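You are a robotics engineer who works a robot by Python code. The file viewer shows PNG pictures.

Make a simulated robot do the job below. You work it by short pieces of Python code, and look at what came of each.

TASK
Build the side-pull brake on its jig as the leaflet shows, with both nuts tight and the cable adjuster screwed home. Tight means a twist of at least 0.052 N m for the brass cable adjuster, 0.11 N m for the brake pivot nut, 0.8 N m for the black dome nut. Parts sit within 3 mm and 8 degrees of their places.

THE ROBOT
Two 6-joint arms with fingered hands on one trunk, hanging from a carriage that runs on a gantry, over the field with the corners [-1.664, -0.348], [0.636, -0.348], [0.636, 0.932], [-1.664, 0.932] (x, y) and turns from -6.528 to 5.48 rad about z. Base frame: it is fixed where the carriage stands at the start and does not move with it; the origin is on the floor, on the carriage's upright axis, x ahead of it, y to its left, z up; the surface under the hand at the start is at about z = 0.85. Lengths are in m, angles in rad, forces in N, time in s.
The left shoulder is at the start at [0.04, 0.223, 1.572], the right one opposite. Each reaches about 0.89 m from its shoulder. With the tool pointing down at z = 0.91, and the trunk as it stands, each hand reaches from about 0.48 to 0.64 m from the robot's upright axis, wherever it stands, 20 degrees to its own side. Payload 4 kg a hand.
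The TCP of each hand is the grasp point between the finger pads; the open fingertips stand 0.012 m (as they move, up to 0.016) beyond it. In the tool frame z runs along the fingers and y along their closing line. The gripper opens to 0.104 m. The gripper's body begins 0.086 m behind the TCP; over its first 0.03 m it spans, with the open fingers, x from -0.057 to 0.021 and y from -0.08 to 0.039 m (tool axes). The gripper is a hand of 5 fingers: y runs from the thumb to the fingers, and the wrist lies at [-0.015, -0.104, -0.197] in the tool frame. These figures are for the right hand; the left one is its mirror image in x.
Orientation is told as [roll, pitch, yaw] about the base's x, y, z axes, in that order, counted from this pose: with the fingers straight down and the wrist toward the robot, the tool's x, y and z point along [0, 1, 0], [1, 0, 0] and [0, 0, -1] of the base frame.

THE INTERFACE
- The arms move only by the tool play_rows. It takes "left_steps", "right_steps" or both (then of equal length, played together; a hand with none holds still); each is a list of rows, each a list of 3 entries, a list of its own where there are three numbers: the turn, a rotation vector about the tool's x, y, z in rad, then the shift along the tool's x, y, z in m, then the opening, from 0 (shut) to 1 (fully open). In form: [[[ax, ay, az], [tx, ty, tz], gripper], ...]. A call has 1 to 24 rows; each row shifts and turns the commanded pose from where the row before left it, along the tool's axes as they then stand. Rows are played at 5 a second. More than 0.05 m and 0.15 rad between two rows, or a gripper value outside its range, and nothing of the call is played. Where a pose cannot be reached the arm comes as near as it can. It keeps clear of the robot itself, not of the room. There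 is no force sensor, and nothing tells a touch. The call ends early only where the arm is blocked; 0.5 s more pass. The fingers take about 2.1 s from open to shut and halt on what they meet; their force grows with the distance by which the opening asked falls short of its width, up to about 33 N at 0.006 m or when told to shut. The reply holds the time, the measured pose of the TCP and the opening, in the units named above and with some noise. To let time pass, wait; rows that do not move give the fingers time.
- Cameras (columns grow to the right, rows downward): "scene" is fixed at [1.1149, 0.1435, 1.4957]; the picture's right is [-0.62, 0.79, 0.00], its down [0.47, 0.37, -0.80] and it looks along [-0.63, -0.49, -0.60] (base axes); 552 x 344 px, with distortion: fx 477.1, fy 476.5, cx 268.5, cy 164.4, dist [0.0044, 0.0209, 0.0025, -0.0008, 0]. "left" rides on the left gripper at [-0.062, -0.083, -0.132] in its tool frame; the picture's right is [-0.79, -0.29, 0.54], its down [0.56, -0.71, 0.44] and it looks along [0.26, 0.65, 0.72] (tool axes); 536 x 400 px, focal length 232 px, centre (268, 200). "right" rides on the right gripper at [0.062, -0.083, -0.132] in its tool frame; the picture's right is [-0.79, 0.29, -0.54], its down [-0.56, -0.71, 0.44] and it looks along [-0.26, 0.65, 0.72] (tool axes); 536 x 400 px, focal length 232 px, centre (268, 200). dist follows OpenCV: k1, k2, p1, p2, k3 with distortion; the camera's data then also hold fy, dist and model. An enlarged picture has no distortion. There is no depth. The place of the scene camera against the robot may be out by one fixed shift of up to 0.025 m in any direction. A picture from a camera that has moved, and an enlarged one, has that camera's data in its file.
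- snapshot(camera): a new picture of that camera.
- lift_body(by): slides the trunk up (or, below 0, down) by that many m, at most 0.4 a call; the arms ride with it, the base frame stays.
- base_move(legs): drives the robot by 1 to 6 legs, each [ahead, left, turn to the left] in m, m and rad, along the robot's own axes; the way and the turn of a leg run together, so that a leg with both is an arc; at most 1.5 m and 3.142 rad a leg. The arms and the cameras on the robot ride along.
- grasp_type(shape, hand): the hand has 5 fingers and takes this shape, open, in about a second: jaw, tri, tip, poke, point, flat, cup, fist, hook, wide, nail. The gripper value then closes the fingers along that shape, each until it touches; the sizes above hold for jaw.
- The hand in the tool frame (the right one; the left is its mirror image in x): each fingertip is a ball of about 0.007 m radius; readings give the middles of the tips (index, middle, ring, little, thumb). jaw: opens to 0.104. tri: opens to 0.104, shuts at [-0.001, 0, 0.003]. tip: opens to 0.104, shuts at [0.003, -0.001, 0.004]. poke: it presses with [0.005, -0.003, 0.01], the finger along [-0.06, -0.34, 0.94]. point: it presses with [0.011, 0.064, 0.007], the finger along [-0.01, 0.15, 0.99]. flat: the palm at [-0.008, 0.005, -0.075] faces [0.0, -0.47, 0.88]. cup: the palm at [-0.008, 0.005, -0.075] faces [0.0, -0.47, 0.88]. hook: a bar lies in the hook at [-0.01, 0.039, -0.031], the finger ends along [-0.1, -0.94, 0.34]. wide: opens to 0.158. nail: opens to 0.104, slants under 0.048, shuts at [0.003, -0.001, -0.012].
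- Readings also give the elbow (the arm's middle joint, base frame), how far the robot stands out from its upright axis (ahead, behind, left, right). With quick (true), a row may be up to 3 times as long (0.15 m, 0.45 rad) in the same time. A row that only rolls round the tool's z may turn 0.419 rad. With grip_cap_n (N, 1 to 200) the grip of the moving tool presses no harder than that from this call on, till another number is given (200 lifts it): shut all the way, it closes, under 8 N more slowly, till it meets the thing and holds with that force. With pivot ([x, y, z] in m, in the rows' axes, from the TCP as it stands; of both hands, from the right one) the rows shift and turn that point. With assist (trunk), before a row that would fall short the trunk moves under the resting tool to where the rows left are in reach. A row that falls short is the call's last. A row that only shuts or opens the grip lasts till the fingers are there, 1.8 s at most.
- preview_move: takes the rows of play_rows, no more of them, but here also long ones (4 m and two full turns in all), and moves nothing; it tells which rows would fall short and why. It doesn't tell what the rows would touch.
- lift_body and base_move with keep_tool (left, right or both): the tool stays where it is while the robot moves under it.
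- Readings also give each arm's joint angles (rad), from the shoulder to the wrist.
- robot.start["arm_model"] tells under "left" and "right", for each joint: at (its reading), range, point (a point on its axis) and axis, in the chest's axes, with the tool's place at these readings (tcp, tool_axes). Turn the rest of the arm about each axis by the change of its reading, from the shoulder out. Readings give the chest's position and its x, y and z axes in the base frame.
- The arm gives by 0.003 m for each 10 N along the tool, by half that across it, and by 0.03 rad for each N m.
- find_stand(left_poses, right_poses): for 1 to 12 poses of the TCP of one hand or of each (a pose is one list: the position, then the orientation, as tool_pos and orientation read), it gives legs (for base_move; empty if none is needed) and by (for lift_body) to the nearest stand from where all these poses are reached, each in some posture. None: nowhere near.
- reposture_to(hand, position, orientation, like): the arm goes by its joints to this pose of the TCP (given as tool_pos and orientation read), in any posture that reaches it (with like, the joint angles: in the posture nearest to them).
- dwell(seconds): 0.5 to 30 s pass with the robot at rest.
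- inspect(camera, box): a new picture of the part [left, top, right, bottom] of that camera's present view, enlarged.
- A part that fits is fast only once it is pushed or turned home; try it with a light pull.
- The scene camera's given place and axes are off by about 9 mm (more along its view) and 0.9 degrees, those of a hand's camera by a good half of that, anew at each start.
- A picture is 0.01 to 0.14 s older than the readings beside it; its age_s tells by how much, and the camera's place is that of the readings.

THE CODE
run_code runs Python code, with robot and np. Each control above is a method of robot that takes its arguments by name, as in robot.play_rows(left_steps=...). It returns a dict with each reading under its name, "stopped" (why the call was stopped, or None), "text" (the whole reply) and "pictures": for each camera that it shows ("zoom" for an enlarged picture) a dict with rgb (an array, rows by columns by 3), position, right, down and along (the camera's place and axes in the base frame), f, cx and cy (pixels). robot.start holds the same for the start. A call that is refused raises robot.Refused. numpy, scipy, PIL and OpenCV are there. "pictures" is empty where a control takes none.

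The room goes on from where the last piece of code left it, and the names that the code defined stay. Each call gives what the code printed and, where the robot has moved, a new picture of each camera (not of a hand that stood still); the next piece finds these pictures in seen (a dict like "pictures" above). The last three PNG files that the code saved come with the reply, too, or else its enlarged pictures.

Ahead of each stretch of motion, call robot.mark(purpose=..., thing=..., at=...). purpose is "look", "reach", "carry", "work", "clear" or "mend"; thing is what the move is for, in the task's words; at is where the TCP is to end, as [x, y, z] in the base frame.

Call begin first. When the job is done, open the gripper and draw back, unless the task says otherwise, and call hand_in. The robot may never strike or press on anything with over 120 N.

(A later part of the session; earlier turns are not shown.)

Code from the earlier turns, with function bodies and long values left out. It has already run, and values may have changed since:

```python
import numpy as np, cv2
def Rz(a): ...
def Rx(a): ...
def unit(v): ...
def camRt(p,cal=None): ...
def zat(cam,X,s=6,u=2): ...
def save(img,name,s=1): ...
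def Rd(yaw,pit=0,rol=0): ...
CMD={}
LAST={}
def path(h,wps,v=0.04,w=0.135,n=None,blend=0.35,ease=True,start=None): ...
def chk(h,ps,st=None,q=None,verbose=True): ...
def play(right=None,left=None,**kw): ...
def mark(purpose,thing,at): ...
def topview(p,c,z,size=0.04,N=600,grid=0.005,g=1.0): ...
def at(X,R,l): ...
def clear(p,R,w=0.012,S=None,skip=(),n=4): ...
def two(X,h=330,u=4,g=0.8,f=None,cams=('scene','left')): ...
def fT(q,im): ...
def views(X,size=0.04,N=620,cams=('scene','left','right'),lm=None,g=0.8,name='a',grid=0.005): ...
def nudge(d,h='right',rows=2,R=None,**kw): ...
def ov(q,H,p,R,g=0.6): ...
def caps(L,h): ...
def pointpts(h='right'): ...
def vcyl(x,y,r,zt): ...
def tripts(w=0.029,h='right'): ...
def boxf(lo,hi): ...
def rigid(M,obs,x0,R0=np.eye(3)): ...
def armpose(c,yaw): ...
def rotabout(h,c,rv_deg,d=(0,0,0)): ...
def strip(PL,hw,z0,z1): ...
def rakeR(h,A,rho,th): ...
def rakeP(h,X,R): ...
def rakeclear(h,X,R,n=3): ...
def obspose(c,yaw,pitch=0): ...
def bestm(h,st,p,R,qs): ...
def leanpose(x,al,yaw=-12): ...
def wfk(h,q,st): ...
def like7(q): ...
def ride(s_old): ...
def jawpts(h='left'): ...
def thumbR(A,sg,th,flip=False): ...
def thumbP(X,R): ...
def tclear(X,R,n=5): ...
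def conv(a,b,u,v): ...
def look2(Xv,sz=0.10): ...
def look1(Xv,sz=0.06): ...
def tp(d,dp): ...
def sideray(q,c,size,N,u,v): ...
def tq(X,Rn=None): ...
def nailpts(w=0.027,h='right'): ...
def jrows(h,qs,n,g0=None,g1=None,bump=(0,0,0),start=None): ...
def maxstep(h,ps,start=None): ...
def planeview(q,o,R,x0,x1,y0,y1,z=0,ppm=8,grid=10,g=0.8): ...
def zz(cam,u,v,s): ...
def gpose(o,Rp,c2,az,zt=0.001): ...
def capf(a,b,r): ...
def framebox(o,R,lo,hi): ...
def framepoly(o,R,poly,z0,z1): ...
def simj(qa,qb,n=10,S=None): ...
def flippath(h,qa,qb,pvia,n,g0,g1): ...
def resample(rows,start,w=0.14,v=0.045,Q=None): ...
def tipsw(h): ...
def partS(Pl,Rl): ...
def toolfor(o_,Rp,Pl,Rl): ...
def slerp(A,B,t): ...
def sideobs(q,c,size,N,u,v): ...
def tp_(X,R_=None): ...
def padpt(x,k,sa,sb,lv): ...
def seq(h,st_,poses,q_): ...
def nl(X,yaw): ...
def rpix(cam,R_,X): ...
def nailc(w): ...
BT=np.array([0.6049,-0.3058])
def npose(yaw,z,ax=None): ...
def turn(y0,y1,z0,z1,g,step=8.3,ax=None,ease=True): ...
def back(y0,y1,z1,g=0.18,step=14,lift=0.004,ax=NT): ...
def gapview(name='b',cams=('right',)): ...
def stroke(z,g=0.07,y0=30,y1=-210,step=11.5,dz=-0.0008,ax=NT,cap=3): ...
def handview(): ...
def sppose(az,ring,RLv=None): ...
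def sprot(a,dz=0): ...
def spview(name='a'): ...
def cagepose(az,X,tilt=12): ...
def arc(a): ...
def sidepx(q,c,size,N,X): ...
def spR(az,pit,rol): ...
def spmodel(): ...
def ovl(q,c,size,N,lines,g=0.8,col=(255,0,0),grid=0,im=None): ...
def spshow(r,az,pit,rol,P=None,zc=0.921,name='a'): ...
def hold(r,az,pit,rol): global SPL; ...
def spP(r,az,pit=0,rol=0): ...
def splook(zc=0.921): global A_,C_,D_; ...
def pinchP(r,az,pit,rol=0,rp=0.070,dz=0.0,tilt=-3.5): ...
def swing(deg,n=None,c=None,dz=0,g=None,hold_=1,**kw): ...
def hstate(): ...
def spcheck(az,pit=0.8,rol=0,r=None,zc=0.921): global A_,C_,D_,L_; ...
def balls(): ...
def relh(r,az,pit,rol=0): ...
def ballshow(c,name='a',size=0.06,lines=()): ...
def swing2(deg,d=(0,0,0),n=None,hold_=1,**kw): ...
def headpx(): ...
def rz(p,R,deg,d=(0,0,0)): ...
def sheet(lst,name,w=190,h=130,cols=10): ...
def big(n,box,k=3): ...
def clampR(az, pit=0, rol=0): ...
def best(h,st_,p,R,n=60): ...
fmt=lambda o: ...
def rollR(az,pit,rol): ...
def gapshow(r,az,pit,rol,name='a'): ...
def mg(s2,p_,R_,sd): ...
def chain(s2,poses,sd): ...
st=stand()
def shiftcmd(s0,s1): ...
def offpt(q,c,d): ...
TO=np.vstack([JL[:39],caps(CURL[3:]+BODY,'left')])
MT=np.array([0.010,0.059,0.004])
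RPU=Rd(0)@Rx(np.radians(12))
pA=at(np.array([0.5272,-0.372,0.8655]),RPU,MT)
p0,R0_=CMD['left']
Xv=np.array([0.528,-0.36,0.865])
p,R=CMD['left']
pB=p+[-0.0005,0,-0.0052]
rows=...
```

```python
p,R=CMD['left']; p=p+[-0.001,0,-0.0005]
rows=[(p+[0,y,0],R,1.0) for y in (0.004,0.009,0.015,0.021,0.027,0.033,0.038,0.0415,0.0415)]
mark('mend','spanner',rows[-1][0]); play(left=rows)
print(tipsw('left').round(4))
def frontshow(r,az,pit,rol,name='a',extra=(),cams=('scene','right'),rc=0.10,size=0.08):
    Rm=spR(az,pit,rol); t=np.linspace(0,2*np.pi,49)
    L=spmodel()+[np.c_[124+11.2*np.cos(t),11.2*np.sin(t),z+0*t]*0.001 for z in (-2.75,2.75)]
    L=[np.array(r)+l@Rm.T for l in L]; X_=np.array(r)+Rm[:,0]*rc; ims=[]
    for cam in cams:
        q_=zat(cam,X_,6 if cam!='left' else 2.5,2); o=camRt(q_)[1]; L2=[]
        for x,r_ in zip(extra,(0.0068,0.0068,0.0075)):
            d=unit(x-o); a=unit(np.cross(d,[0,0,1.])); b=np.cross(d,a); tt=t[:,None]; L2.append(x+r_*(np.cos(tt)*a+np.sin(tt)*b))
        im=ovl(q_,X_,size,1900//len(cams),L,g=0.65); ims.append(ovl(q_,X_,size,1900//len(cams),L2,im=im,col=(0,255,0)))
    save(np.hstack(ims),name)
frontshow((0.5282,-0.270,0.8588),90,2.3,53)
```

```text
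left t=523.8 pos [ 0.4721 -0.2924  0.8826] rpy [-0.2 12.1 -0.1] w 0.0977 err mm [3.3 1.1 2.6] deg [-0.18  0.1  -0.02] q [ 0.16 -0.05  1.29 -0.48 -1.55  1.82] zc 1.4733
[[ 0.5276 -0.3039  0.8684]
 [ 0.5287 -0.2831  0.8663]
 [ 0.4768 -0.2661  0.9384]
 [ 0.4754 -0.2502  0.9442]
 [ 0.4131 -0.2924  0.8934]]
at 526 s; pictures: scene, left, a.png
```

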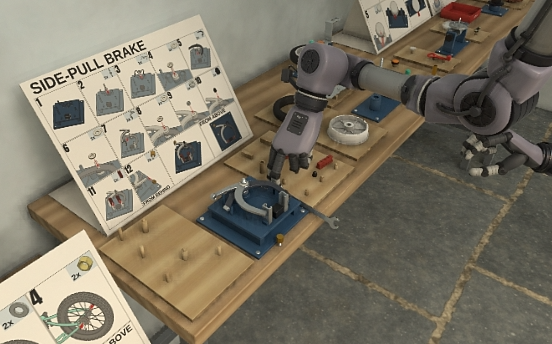

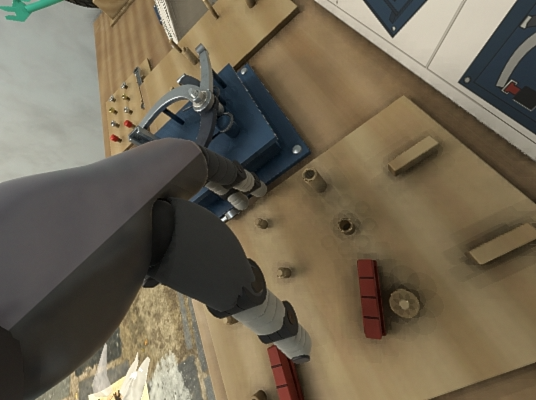

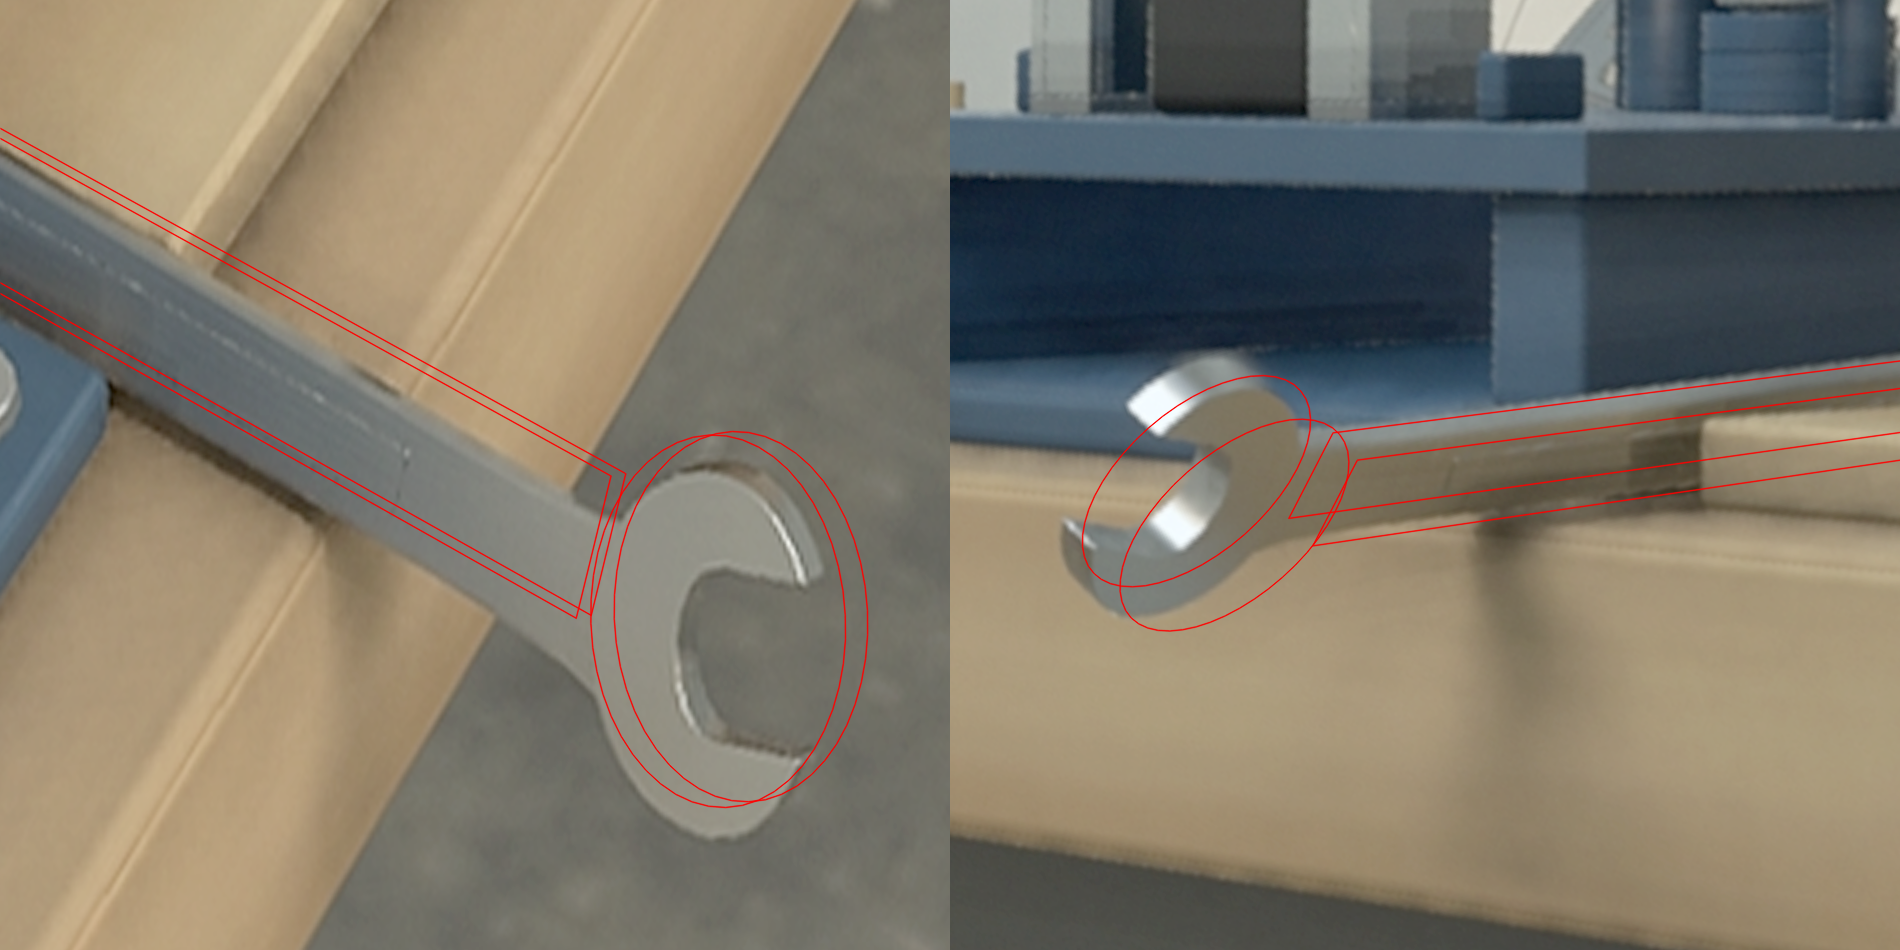

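```python
rG=np.array([0.5282,-0.2708,0.8588]); G=(88.0,1.9,57)
frontshow(rG,*G)
RG=spR(*G); print([ (r_,(rG+RG[:,0]*r_).round(4)) for r_ in (0.09,0.1,0.109)])
CL=np.array([0.002,-0.0005,0.0035])
for tl in (-5,-10,-15,-20):
    R_=spR(G[0],G[1],0)@Rz(np.radians(-90))@Rd(0)@Rx(np.radians(tl)); p_=at(rG+RG[:,0]*0.1005,R_,CL)
    print(tl,mg(st,p_,R_,[0,0.1,1.5,-0.7,-1.5,1.7]),clear(p_,R_,S=tripts(0.022,'left'),n=3),(p_+R_@[-0.006,0.01,0.004]).round(4))
```

```text
[(0.09, array([ 0.5313, -0.1809,  0.8558])), (0.1, array([ 0.5317, -0.1709,  0.8555])), (0.109, array([ 0.532 , -0.1619,  0.8552]))]
-5 (np.float64(0.08463528213313407), array([-0.1834, -0.0904,  1.4371, -0.8271, -1.4292,  1.9371])) [(0.3, 'table', 0), (14.5, 'base', 0), (19.7, 'rivet', 0)] [ 0.5419 -0.1788  0.8561]
-10 (np.float64(0.0613184205407344), array([-0.166 , -0.1137,  1.3677, -0.9374, -1.434 ,  1.9927])) [(1.9, 'table', 0), (14.7, 'base', 0), (19.8, 'rivet', 0)] [ 0.5418 -0.1787  0.8571]
-15 (np.float64(0.04344781184813673), array([-0.1459, -0.1316,  1.2914, -1.04  , -1.4468,  2.0542])) [(2.6, 'table', 26), (15.0, 'base', 0), (19.8, 'rivet', 0)] [ 0.5417 -0.1787  0.858 ]
-20 (np.float64(0.03043679740367175), array([-0.1222, -0.1446,  1.2078, -1.1341, -1.4683,  2.1198])) [(2.5, 'table', 26), (15.4, 'base', 0), (20.0, 'rivet', 0)] [ 0.5415 -0.1787  0.8589]
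at 530 s; pictures: a.png
```

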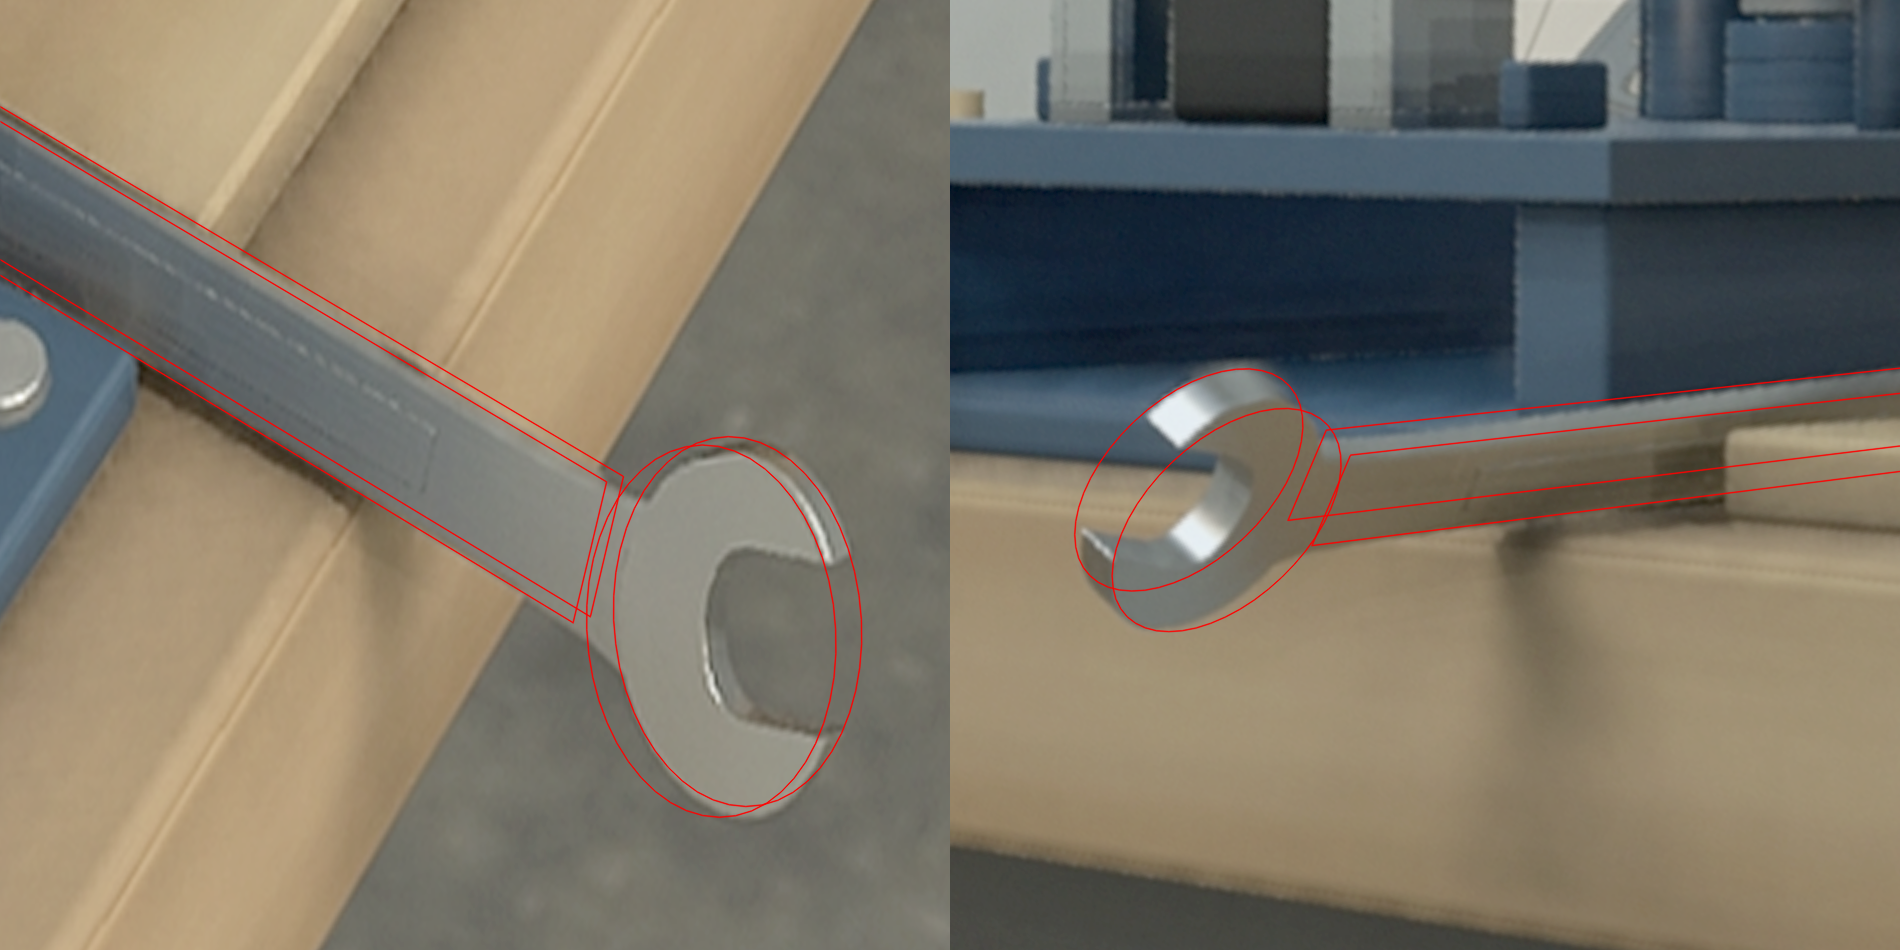

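```python
RC=spR(G[0],G[1],0)@Rz(np.radians(-90))@Rd(0)@Rx(np.radians(-12)); pC=at(rG+RG[:,0]*0.101,RC,CL)
p,R=CMD['left']; err=np.array([0.002,0.0005,0.0022])
rows=path('left',[(p+[0,-0.002,0.028],R,0.9),(np.array([0.485,-0.225,0.925]),slerp(R,RC,0.4),0.5),(pC-err+[-0.003,0.002,0.04],RC,0.24),(pC-err+[0,0.001,0.006],RC,0.24)],v=0.016,w=0.1)
print(len(rows),[ (clear(p_,R_,S=(tripts(g_*0.104,'left')),n=1)[0][:2],round(g_,2)) for p_,R_,g_ in rows]); chk('left',rows)
```

```text
15 [((7.7, 'boards'), np.float64(0.97)), ((15.9, 'peg4'), np.float64(0.92)), ((21.4, 'darkarm'), np.float64(0.83)), ((22.3, 'darkarm'), np.float64(0.75)), ((26.4, 'darkarm'), np.float64(0.67)), ((29.8, 'darkarm'), np.float64(0.59)), ((31.4, 'darkarm'), np.float64(0.52)), ((30.9, 'darkarm'), np.float64(0.45)), ((27.8, 'darkarm'), np.float64(0.39)), ((24.1, 'plate'), np.float64(0.34)), ((24.8, 'plate'), np.float64(0.29)), ((27.6, 'plate'), np.float64(0.25)), ((16.8, 'table'), np.float64(0.24)), ((7.7, 'table'), np.float64(0.24)), ((5.0, 'table'), np.float64(0.24))]
left rows 15 maxerr 0.0000 margin 0.02 maxdq 0.06 min|q6| 1.45 qend [-0.16 -0.13  1.36 -0.98 -1.45  2.01]
at 530 s; pictures: none, as the robot has not moved
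```

```python
mark('mend','spanner',rows[-1][0]); play(left=rows+[rows[-1]]*2)
print(balls().round(4)); _=relh(rG,G[0],G[1],0)
frontshow(rG,*G,extra=balls(),cams=('scene','right','left'),size=0.07)
```

```text
left t=533.9 pos [ 0.5295 -0.1714  0.8666] rpy [ -2.  -11.7  -1.4] w 0.0236 err mm [ 0.  -0.1  3.7] deg [-0.04  0.27  0.22] q [-0.17 -0.13  1.38 -0.98 -1.45  2.  ] zc 1.4733
[[ 0.5481 -0.1788  0.8673]
 [ 0.5484 -0.1617  0.8665]
 [ 0.5102 -0.1708  0.8591]]
idx,mid,thumb in spanner frame (mm)
 [[ 92.3 -16.7  11.5]
 [109.5 -16.4  11.4]
 [ 99.2  21.5   3.6]] 0.0236
at 534 s; pictures: scene, left, a.png
```

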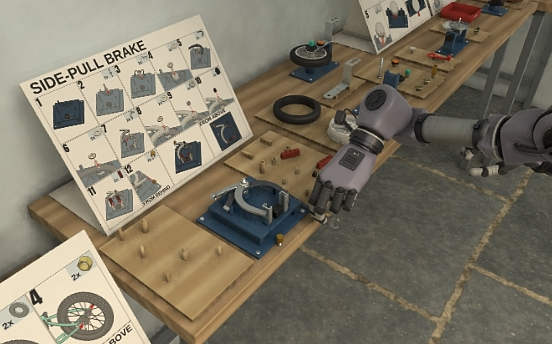

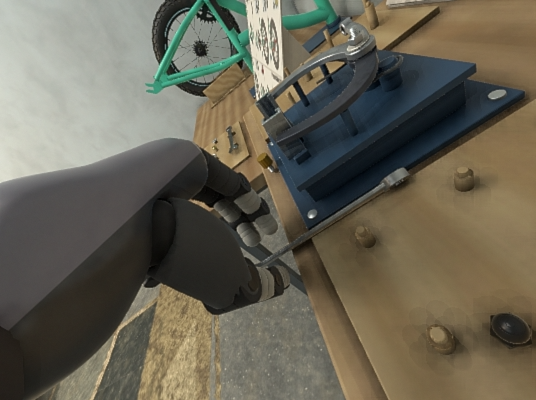

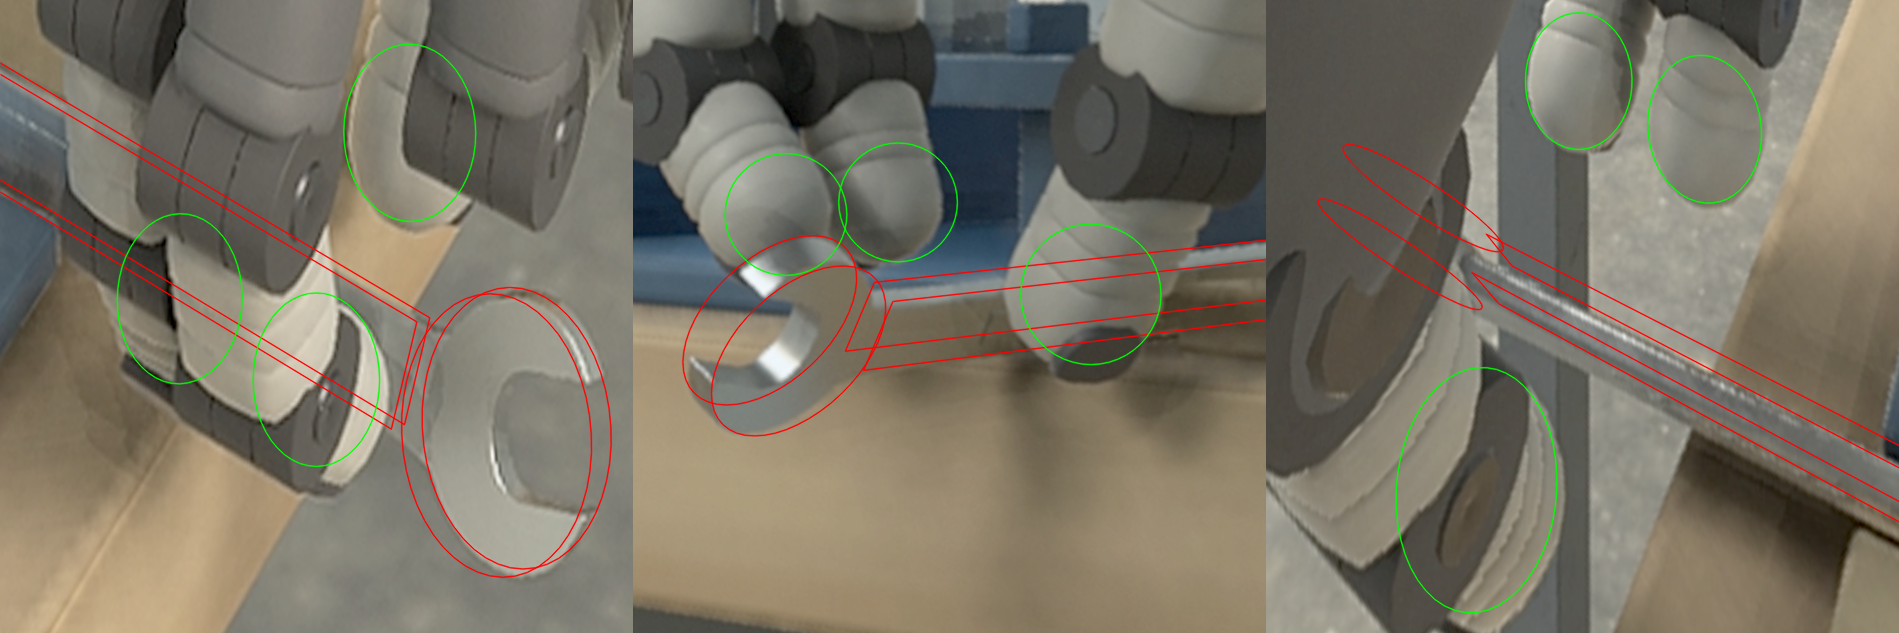

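```python
p,R=CMD['left']; d=np.array([0.0016,-0.0004,-0.0080])
mark('mend','spanner',p+d); play(left=[(p+d*t,R,0.24) for t in (0.45,0.85,1,1)])
print(balls().round(4)); _=relh(rG,G[0],G[1],0)
frontshow(rG,*G,extra=balls(),cams=('scene','right','left'),size=0.07)
```

```text
left t=534.7 pos [ 0.5311 -0.1712  0.8581] rpy [ -2.  -11.7  -1.3] w 0.0236 err mm [0.1 0.5 3.3] deg [-0.06  0.25  0.25] q [-0.16 -0.12  1.34 -0.97 -1.44  2.02] zc 1.4733
[[ 0.5498 -0.1787  0.8588]
 [ 0.5501 -0.1615  0.8581]
 [ 0.5119 -0.1707  0.8506]]
idx,mid,thumb in spanner frame (mm)
 [[ 92.8 -18.4   3.1]
 [110.  -18.    2.9]
 [ 99.7  19.8  -4.9]] 0.0236
at 535 s; pictures: scene, left, a.png
```

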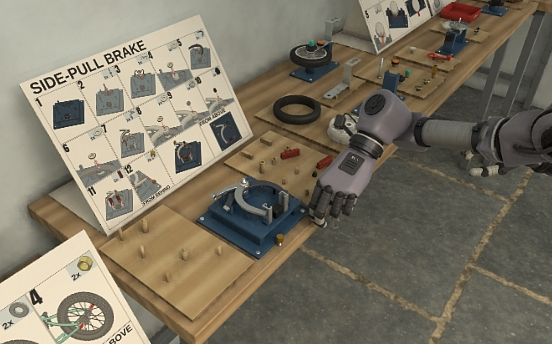

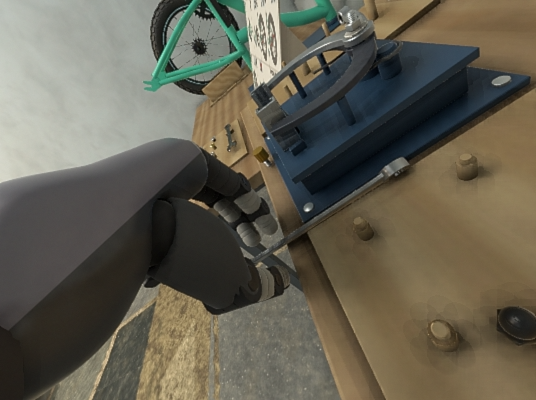

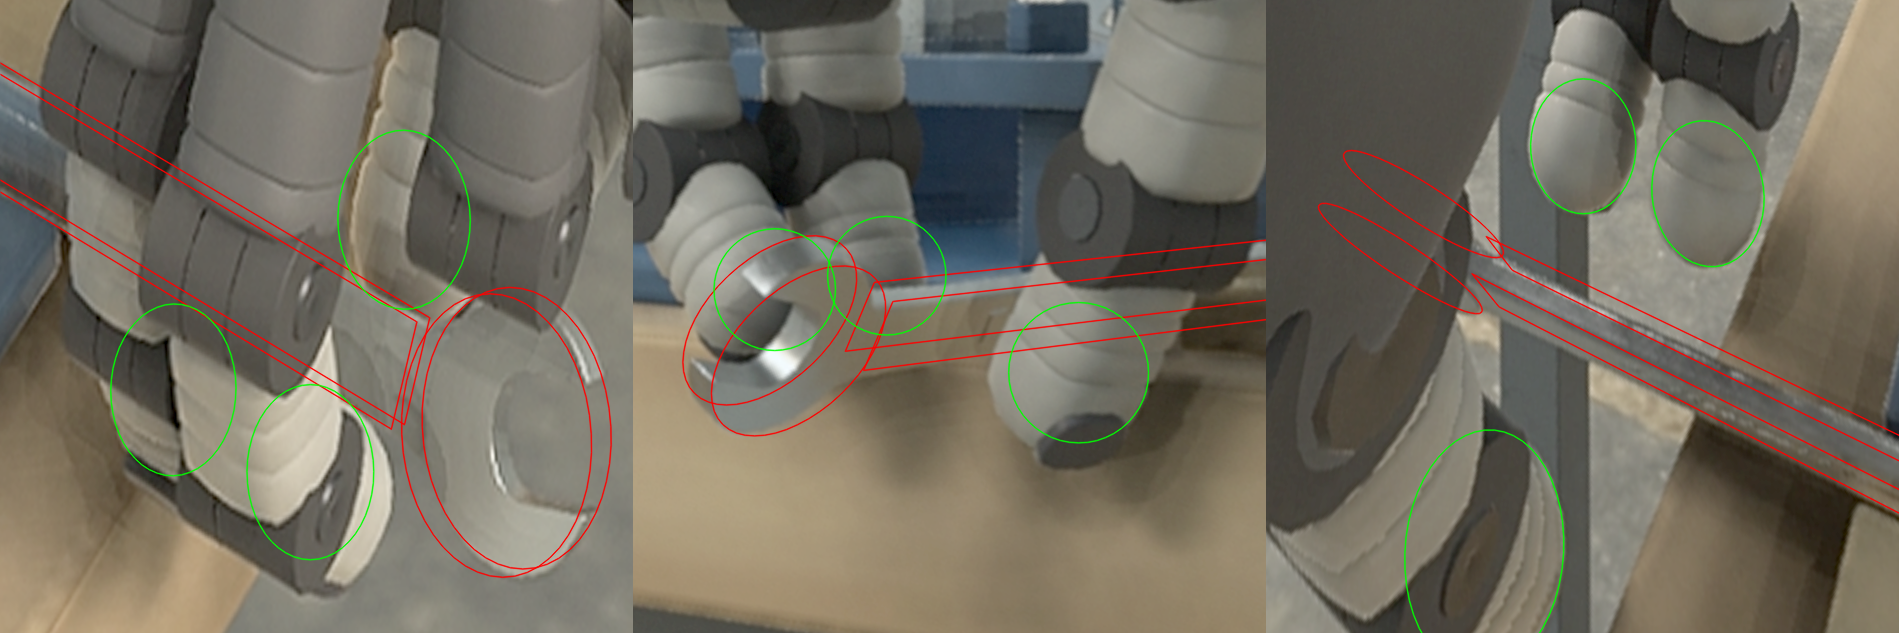

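```python
p,R=CMD['left']; p1=p+[0,-0.002,0.0008]
mark('mend','spanner',p1); play(left=[(p1,R,0.22),(p1,R,0.16),(p1,R,0.0),(p1,R,0.0),(p1,R,0.0),(p1,R,0.0)],grip_cap_n=7)
print(LAST['left_fingertips']); _=relh(rG,G[0],G[1],0)
frontshow(rG,G[0],G[1],80,extra=balls(),cams=('scene','right','left'),size=0.07)
```

```text
left t=537.5 pos [ 0.5307 -0.1723  0.8579] rpy [ -1.9 -11.7  -1.3] w 0.0092 err mm [-0.3  1.4  2.3] deg [0.08 0.25 0.34] q [-0.15 -0.12  1.33 -0.97 -1.44  2.02] zc 1.4733
[[-0.0057, 0.0113, 0.0035], [0.0093, 0.0114, 0.0023], [0.0268, -0.0042, -0.0657], [0.0431, -0.0068, -0.0698], [-0.0015, -0.0048, 0.0004]]
idx,mid,thumb in spanner frame (mm)
 [[ 92.9 -10.9   1.3]
 [107.9 -10.7   2.5]
 [ 97.    5.5   1. ]] 0.0092
at 538 s; pictures: scene, left, a.png
```

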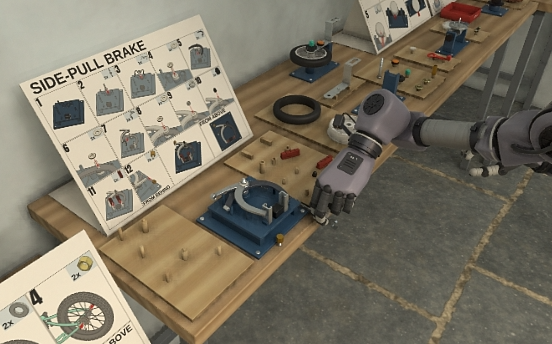

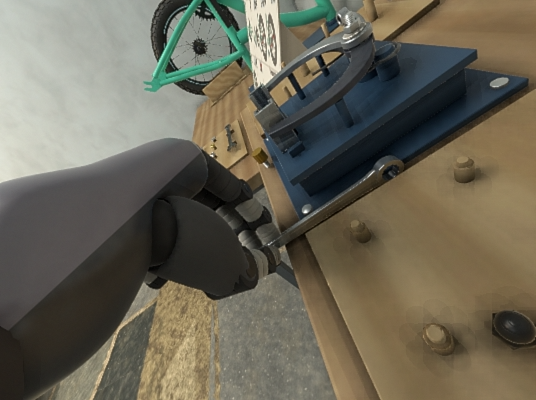

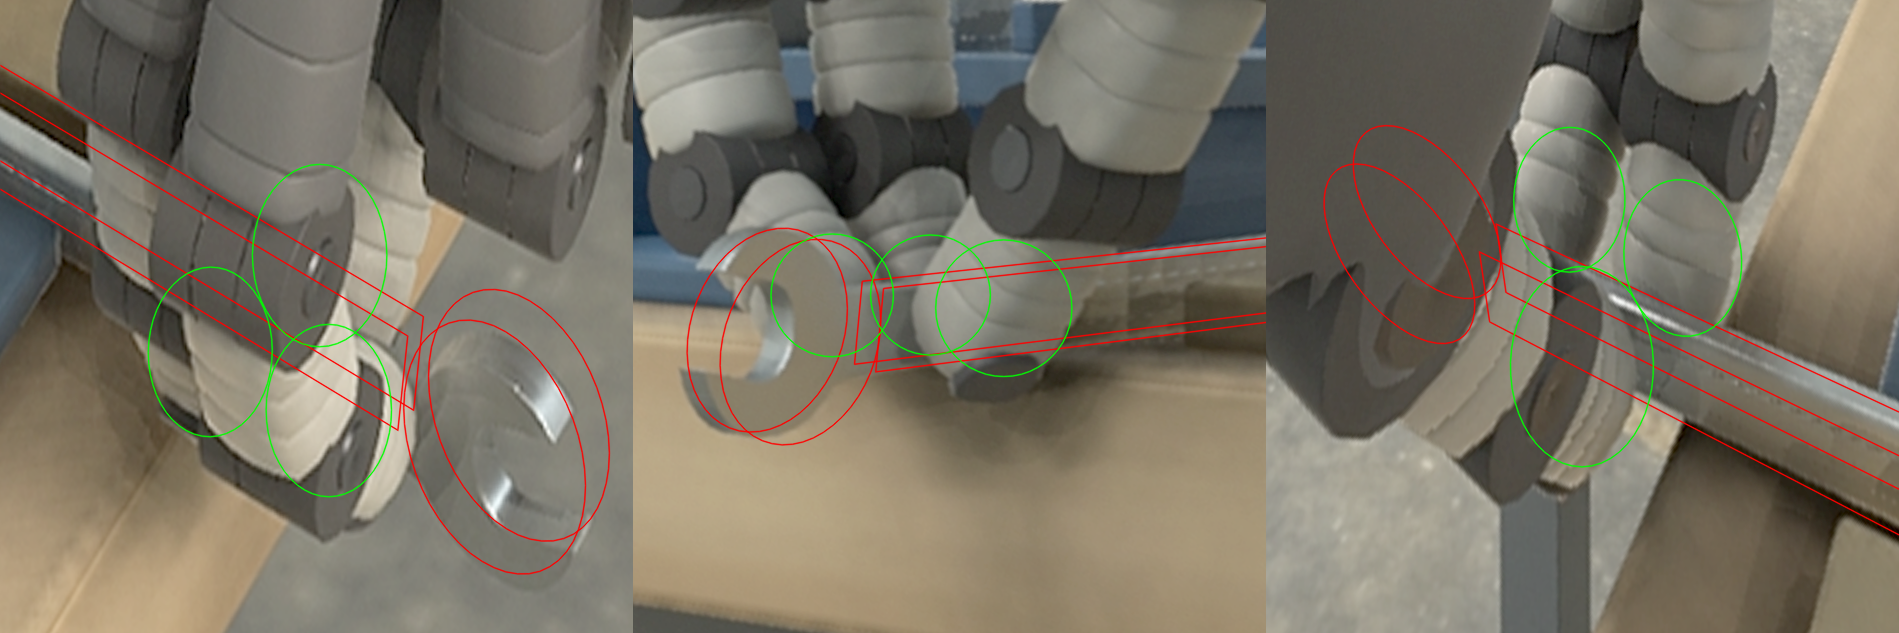

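```python
p,R=CMD['left']
mark('mend','spanner',p+[-0.003,0,0.022])
play(left=[(p+[-0.001,0,0],R,0.0),(p+[-0.002,0,0.001],R,0.0),(p+[-0.0025,0,0.005],R,0.0),(p+[-0.003,0,0.012],R,0.0),(p+[-0.003,0,0.019],R,0.0),(p+[-0.003,0,0.022],R,0.0),(p+[-0.003,0,0.022],R,0.0)],grip_cap_n=14)
print(LAST['left_fingertips'],balls().round(4))
frontshow(rG+[0,0,0.022],G[0],G[1],90,extra=balls(),cams=('scene','right','left'),size=0.16,rc=0.065)
frontshow(rG+[0,0,0.022],G[0],G[1],90,extra=balls(),cams=('scene','right','left'),size=0.07,name='b')
```

```text
left t=539.2 pos [ 0.5285 -0.1729  0.8791] rpy [ -1.8 -11.6  -1.4] w 0.0055 err mm [0.5 0.8 1.4] deg [0.11 0.36 0.24] q [-0.17 -0.13  1.42 -0.98 -1.48  1.96] zc 1.4733
[[-0.0059, 0.0093, 0.0031], [0.0095, 0.0095, 0.0037], [0.0268, -0.0042, -0.0657], [0.0431, -0.0068, -0.0698], [-0.0016, -0.0037, 0.0014]] [[ 0.5381 -0.1791  0.8781]
 [ 0.5389 -0.1638  0.8771]
 [ 0.5251 -0.1745  0.877 ]]
at 539 s; pictures: scene, left, a.png, b.png
```

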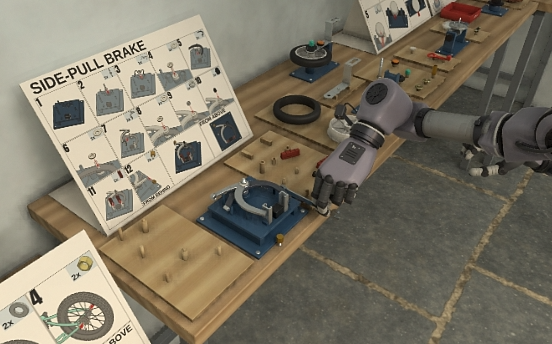

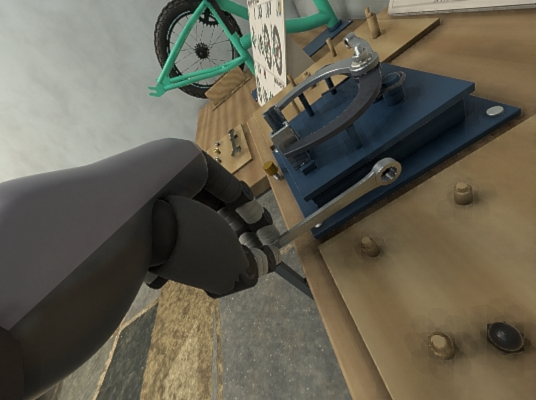

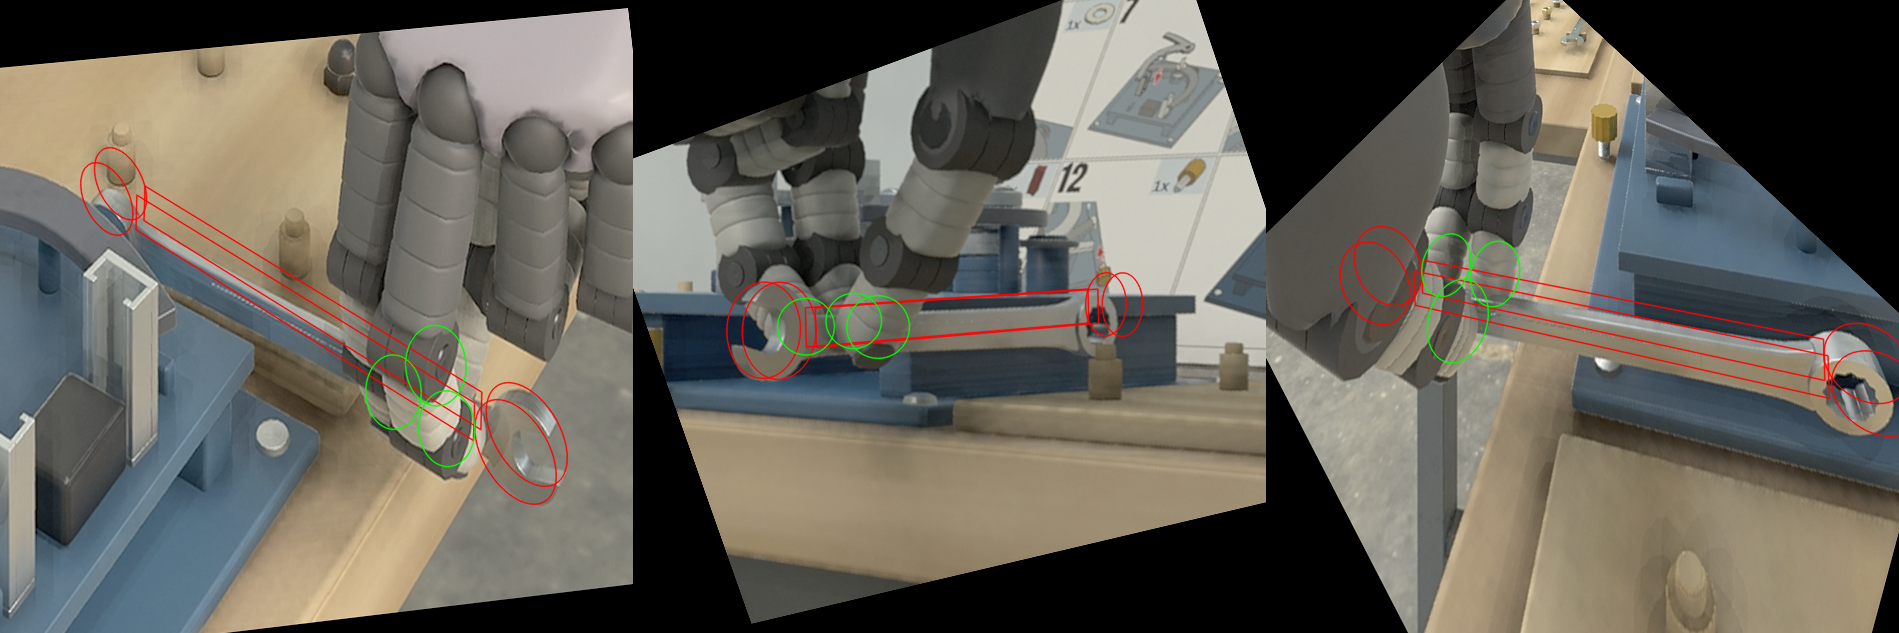

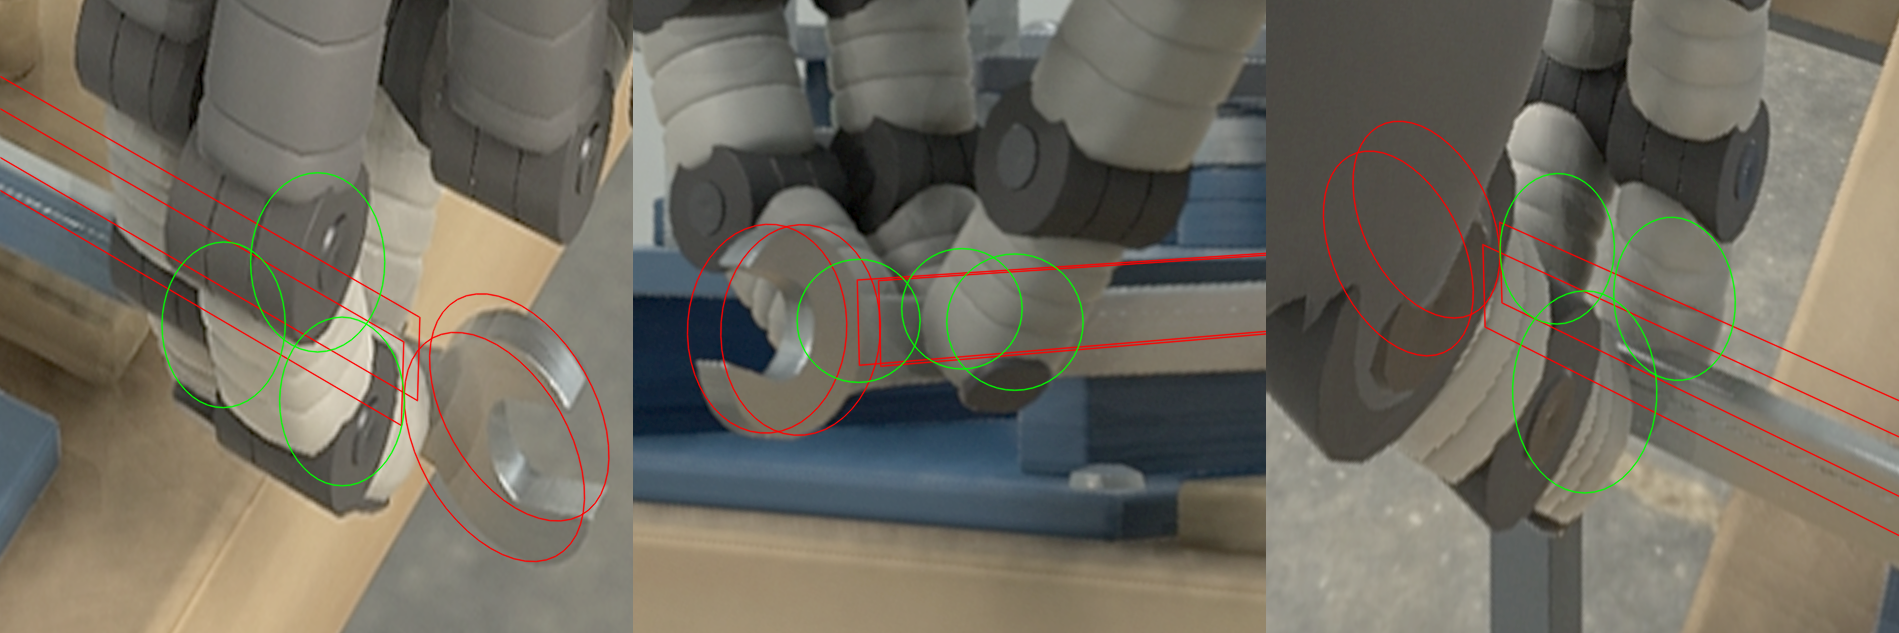

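```python
rS=np.array([0.5316,-0.2690,0.8765]); GS=(89.4,0,-92)
frontshow(rS,*GS,cams=('scene','right','left'),size=0.04,rc=0.0)
frontshow(rS,*GS,cams=('scene','right','left'),size=0.05,rc=0.118,name='b')
hold(rS,*GS); print(SPL)
qs_=[zat('scene',np.r_[BT,0.921],6,3) for _ in range(3)]
im=np.mean([topview(q_,np.r_[BT,0],0.9213,0.024,800,grid=0,g=0.9).astype(float) for q_ in qs_],0).astype(np.uint8).copy()
for a in range(14,360,60):
    u=(int(400+5.77/24*800*np.cos(np.radians(a))),int(400-5.77/24*800*np.sin(np.radians(a)))); cv2.circle(im,u,4,(255,0,0),-1)
save(np.hstack([im,cv2.resize(gapview(),(800,800))]),'c')
q=np.array([-0.4,0.1,1.8,0.5,-0.5,2.6])
for az in (170,164,150,134,120,105,90,80,74):
    pp=spP(np.r_[BT,0.9205],az,-3.5); m,q=mg(st,*pp,q); print(az,round(m,2),q.round(2),pp[0].round(4),clear(*pp,S=tripts(0.003,'left'),n=3))
```

```text
(array([-0.0958,  0.0048,  0.0067]), array([[ 0.9993,  0.0321, -0.0189],
       [-0.0132, -0.1673, -0.9858],
       [-0.0348,  0.9854, -0.1668]]))
170 -1 [-0.38  0.17  1.77  0.1  -0.64  3.  ] [ 0.5112 -0.2865  0.9303] [(24.0, 'darkarm', 10), (24.6, 'peg1', 20), (25.0, 'plate', 10)]
164 -1 [-0.41  0.24  1.81  0.26 -0.63  3.  ] [ 0.5137 -0.2768  0.9303] [(17.7, 'darkarm', 10), (20.2, 'plate', 10), (24.6, 'peg1', 20)]
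150 0.18 [-0.49  0.43  1.84  0.66 -0.61  2.82] [ 0.5234 -0.2557  0.9303] [(3.8, 'darkarm', 9), (11.9, 'holderR', 10), (13.2, 'plate', 7)]
134 0.62 [-0.52  0.66  1.8   1.16 -0.61  2.38] [ 0.5404 -0.2351  0.9303] [(-6.7, 'darkarm', 6), (-0.2, 'holderR', 7), (9.1, 'stopR', 7)]
120 0.67 [-0.48  0.81  1.68  1.56 -0.74  1.95] [ 0.5594 -0.2216  0.9303] [(-6.5, 'holderR', 3), (-3.4, 'darkarm', 3), (5.7, 'block', 6)]
105 0.8 [-0.35  0.85  1.49  1.72 -1.02  1.61] [ 0.5828 -0.2127  0.9303] [(-5.3, 'holderR', 0), (5.0, 'holderL', 7), (6.1, 'block', 6)]
90 0.65 [-0.14  0.81  1.24  1.66 -1.36  1.33] [ 0.6076 -0.2102  0.9303] [(-3.1, 'holderL', 6), (0.4, 'silver', 7), (7.7, 'block', 3)]
80 0.44 [ 0.05  0.76  1.03  1.51 -1.57  1.13] [ 0.6242 -0.2121  0.9303] [(-6.5, 'holderL', 3), (-6.5, 'silver', 5), (12.6, 'plate', 20)]
74 0.33 [ 0.19  0.73  0.86  1.38 -1.67  0.98] [ 0.6339 -0.2146  0.9303] [(-7.5, 'holderL', 1), (-7.0, 'silver', 3), (13.0, 'plate', 7)]
at 539 s; pictures: a.png, b.png, c.png
```

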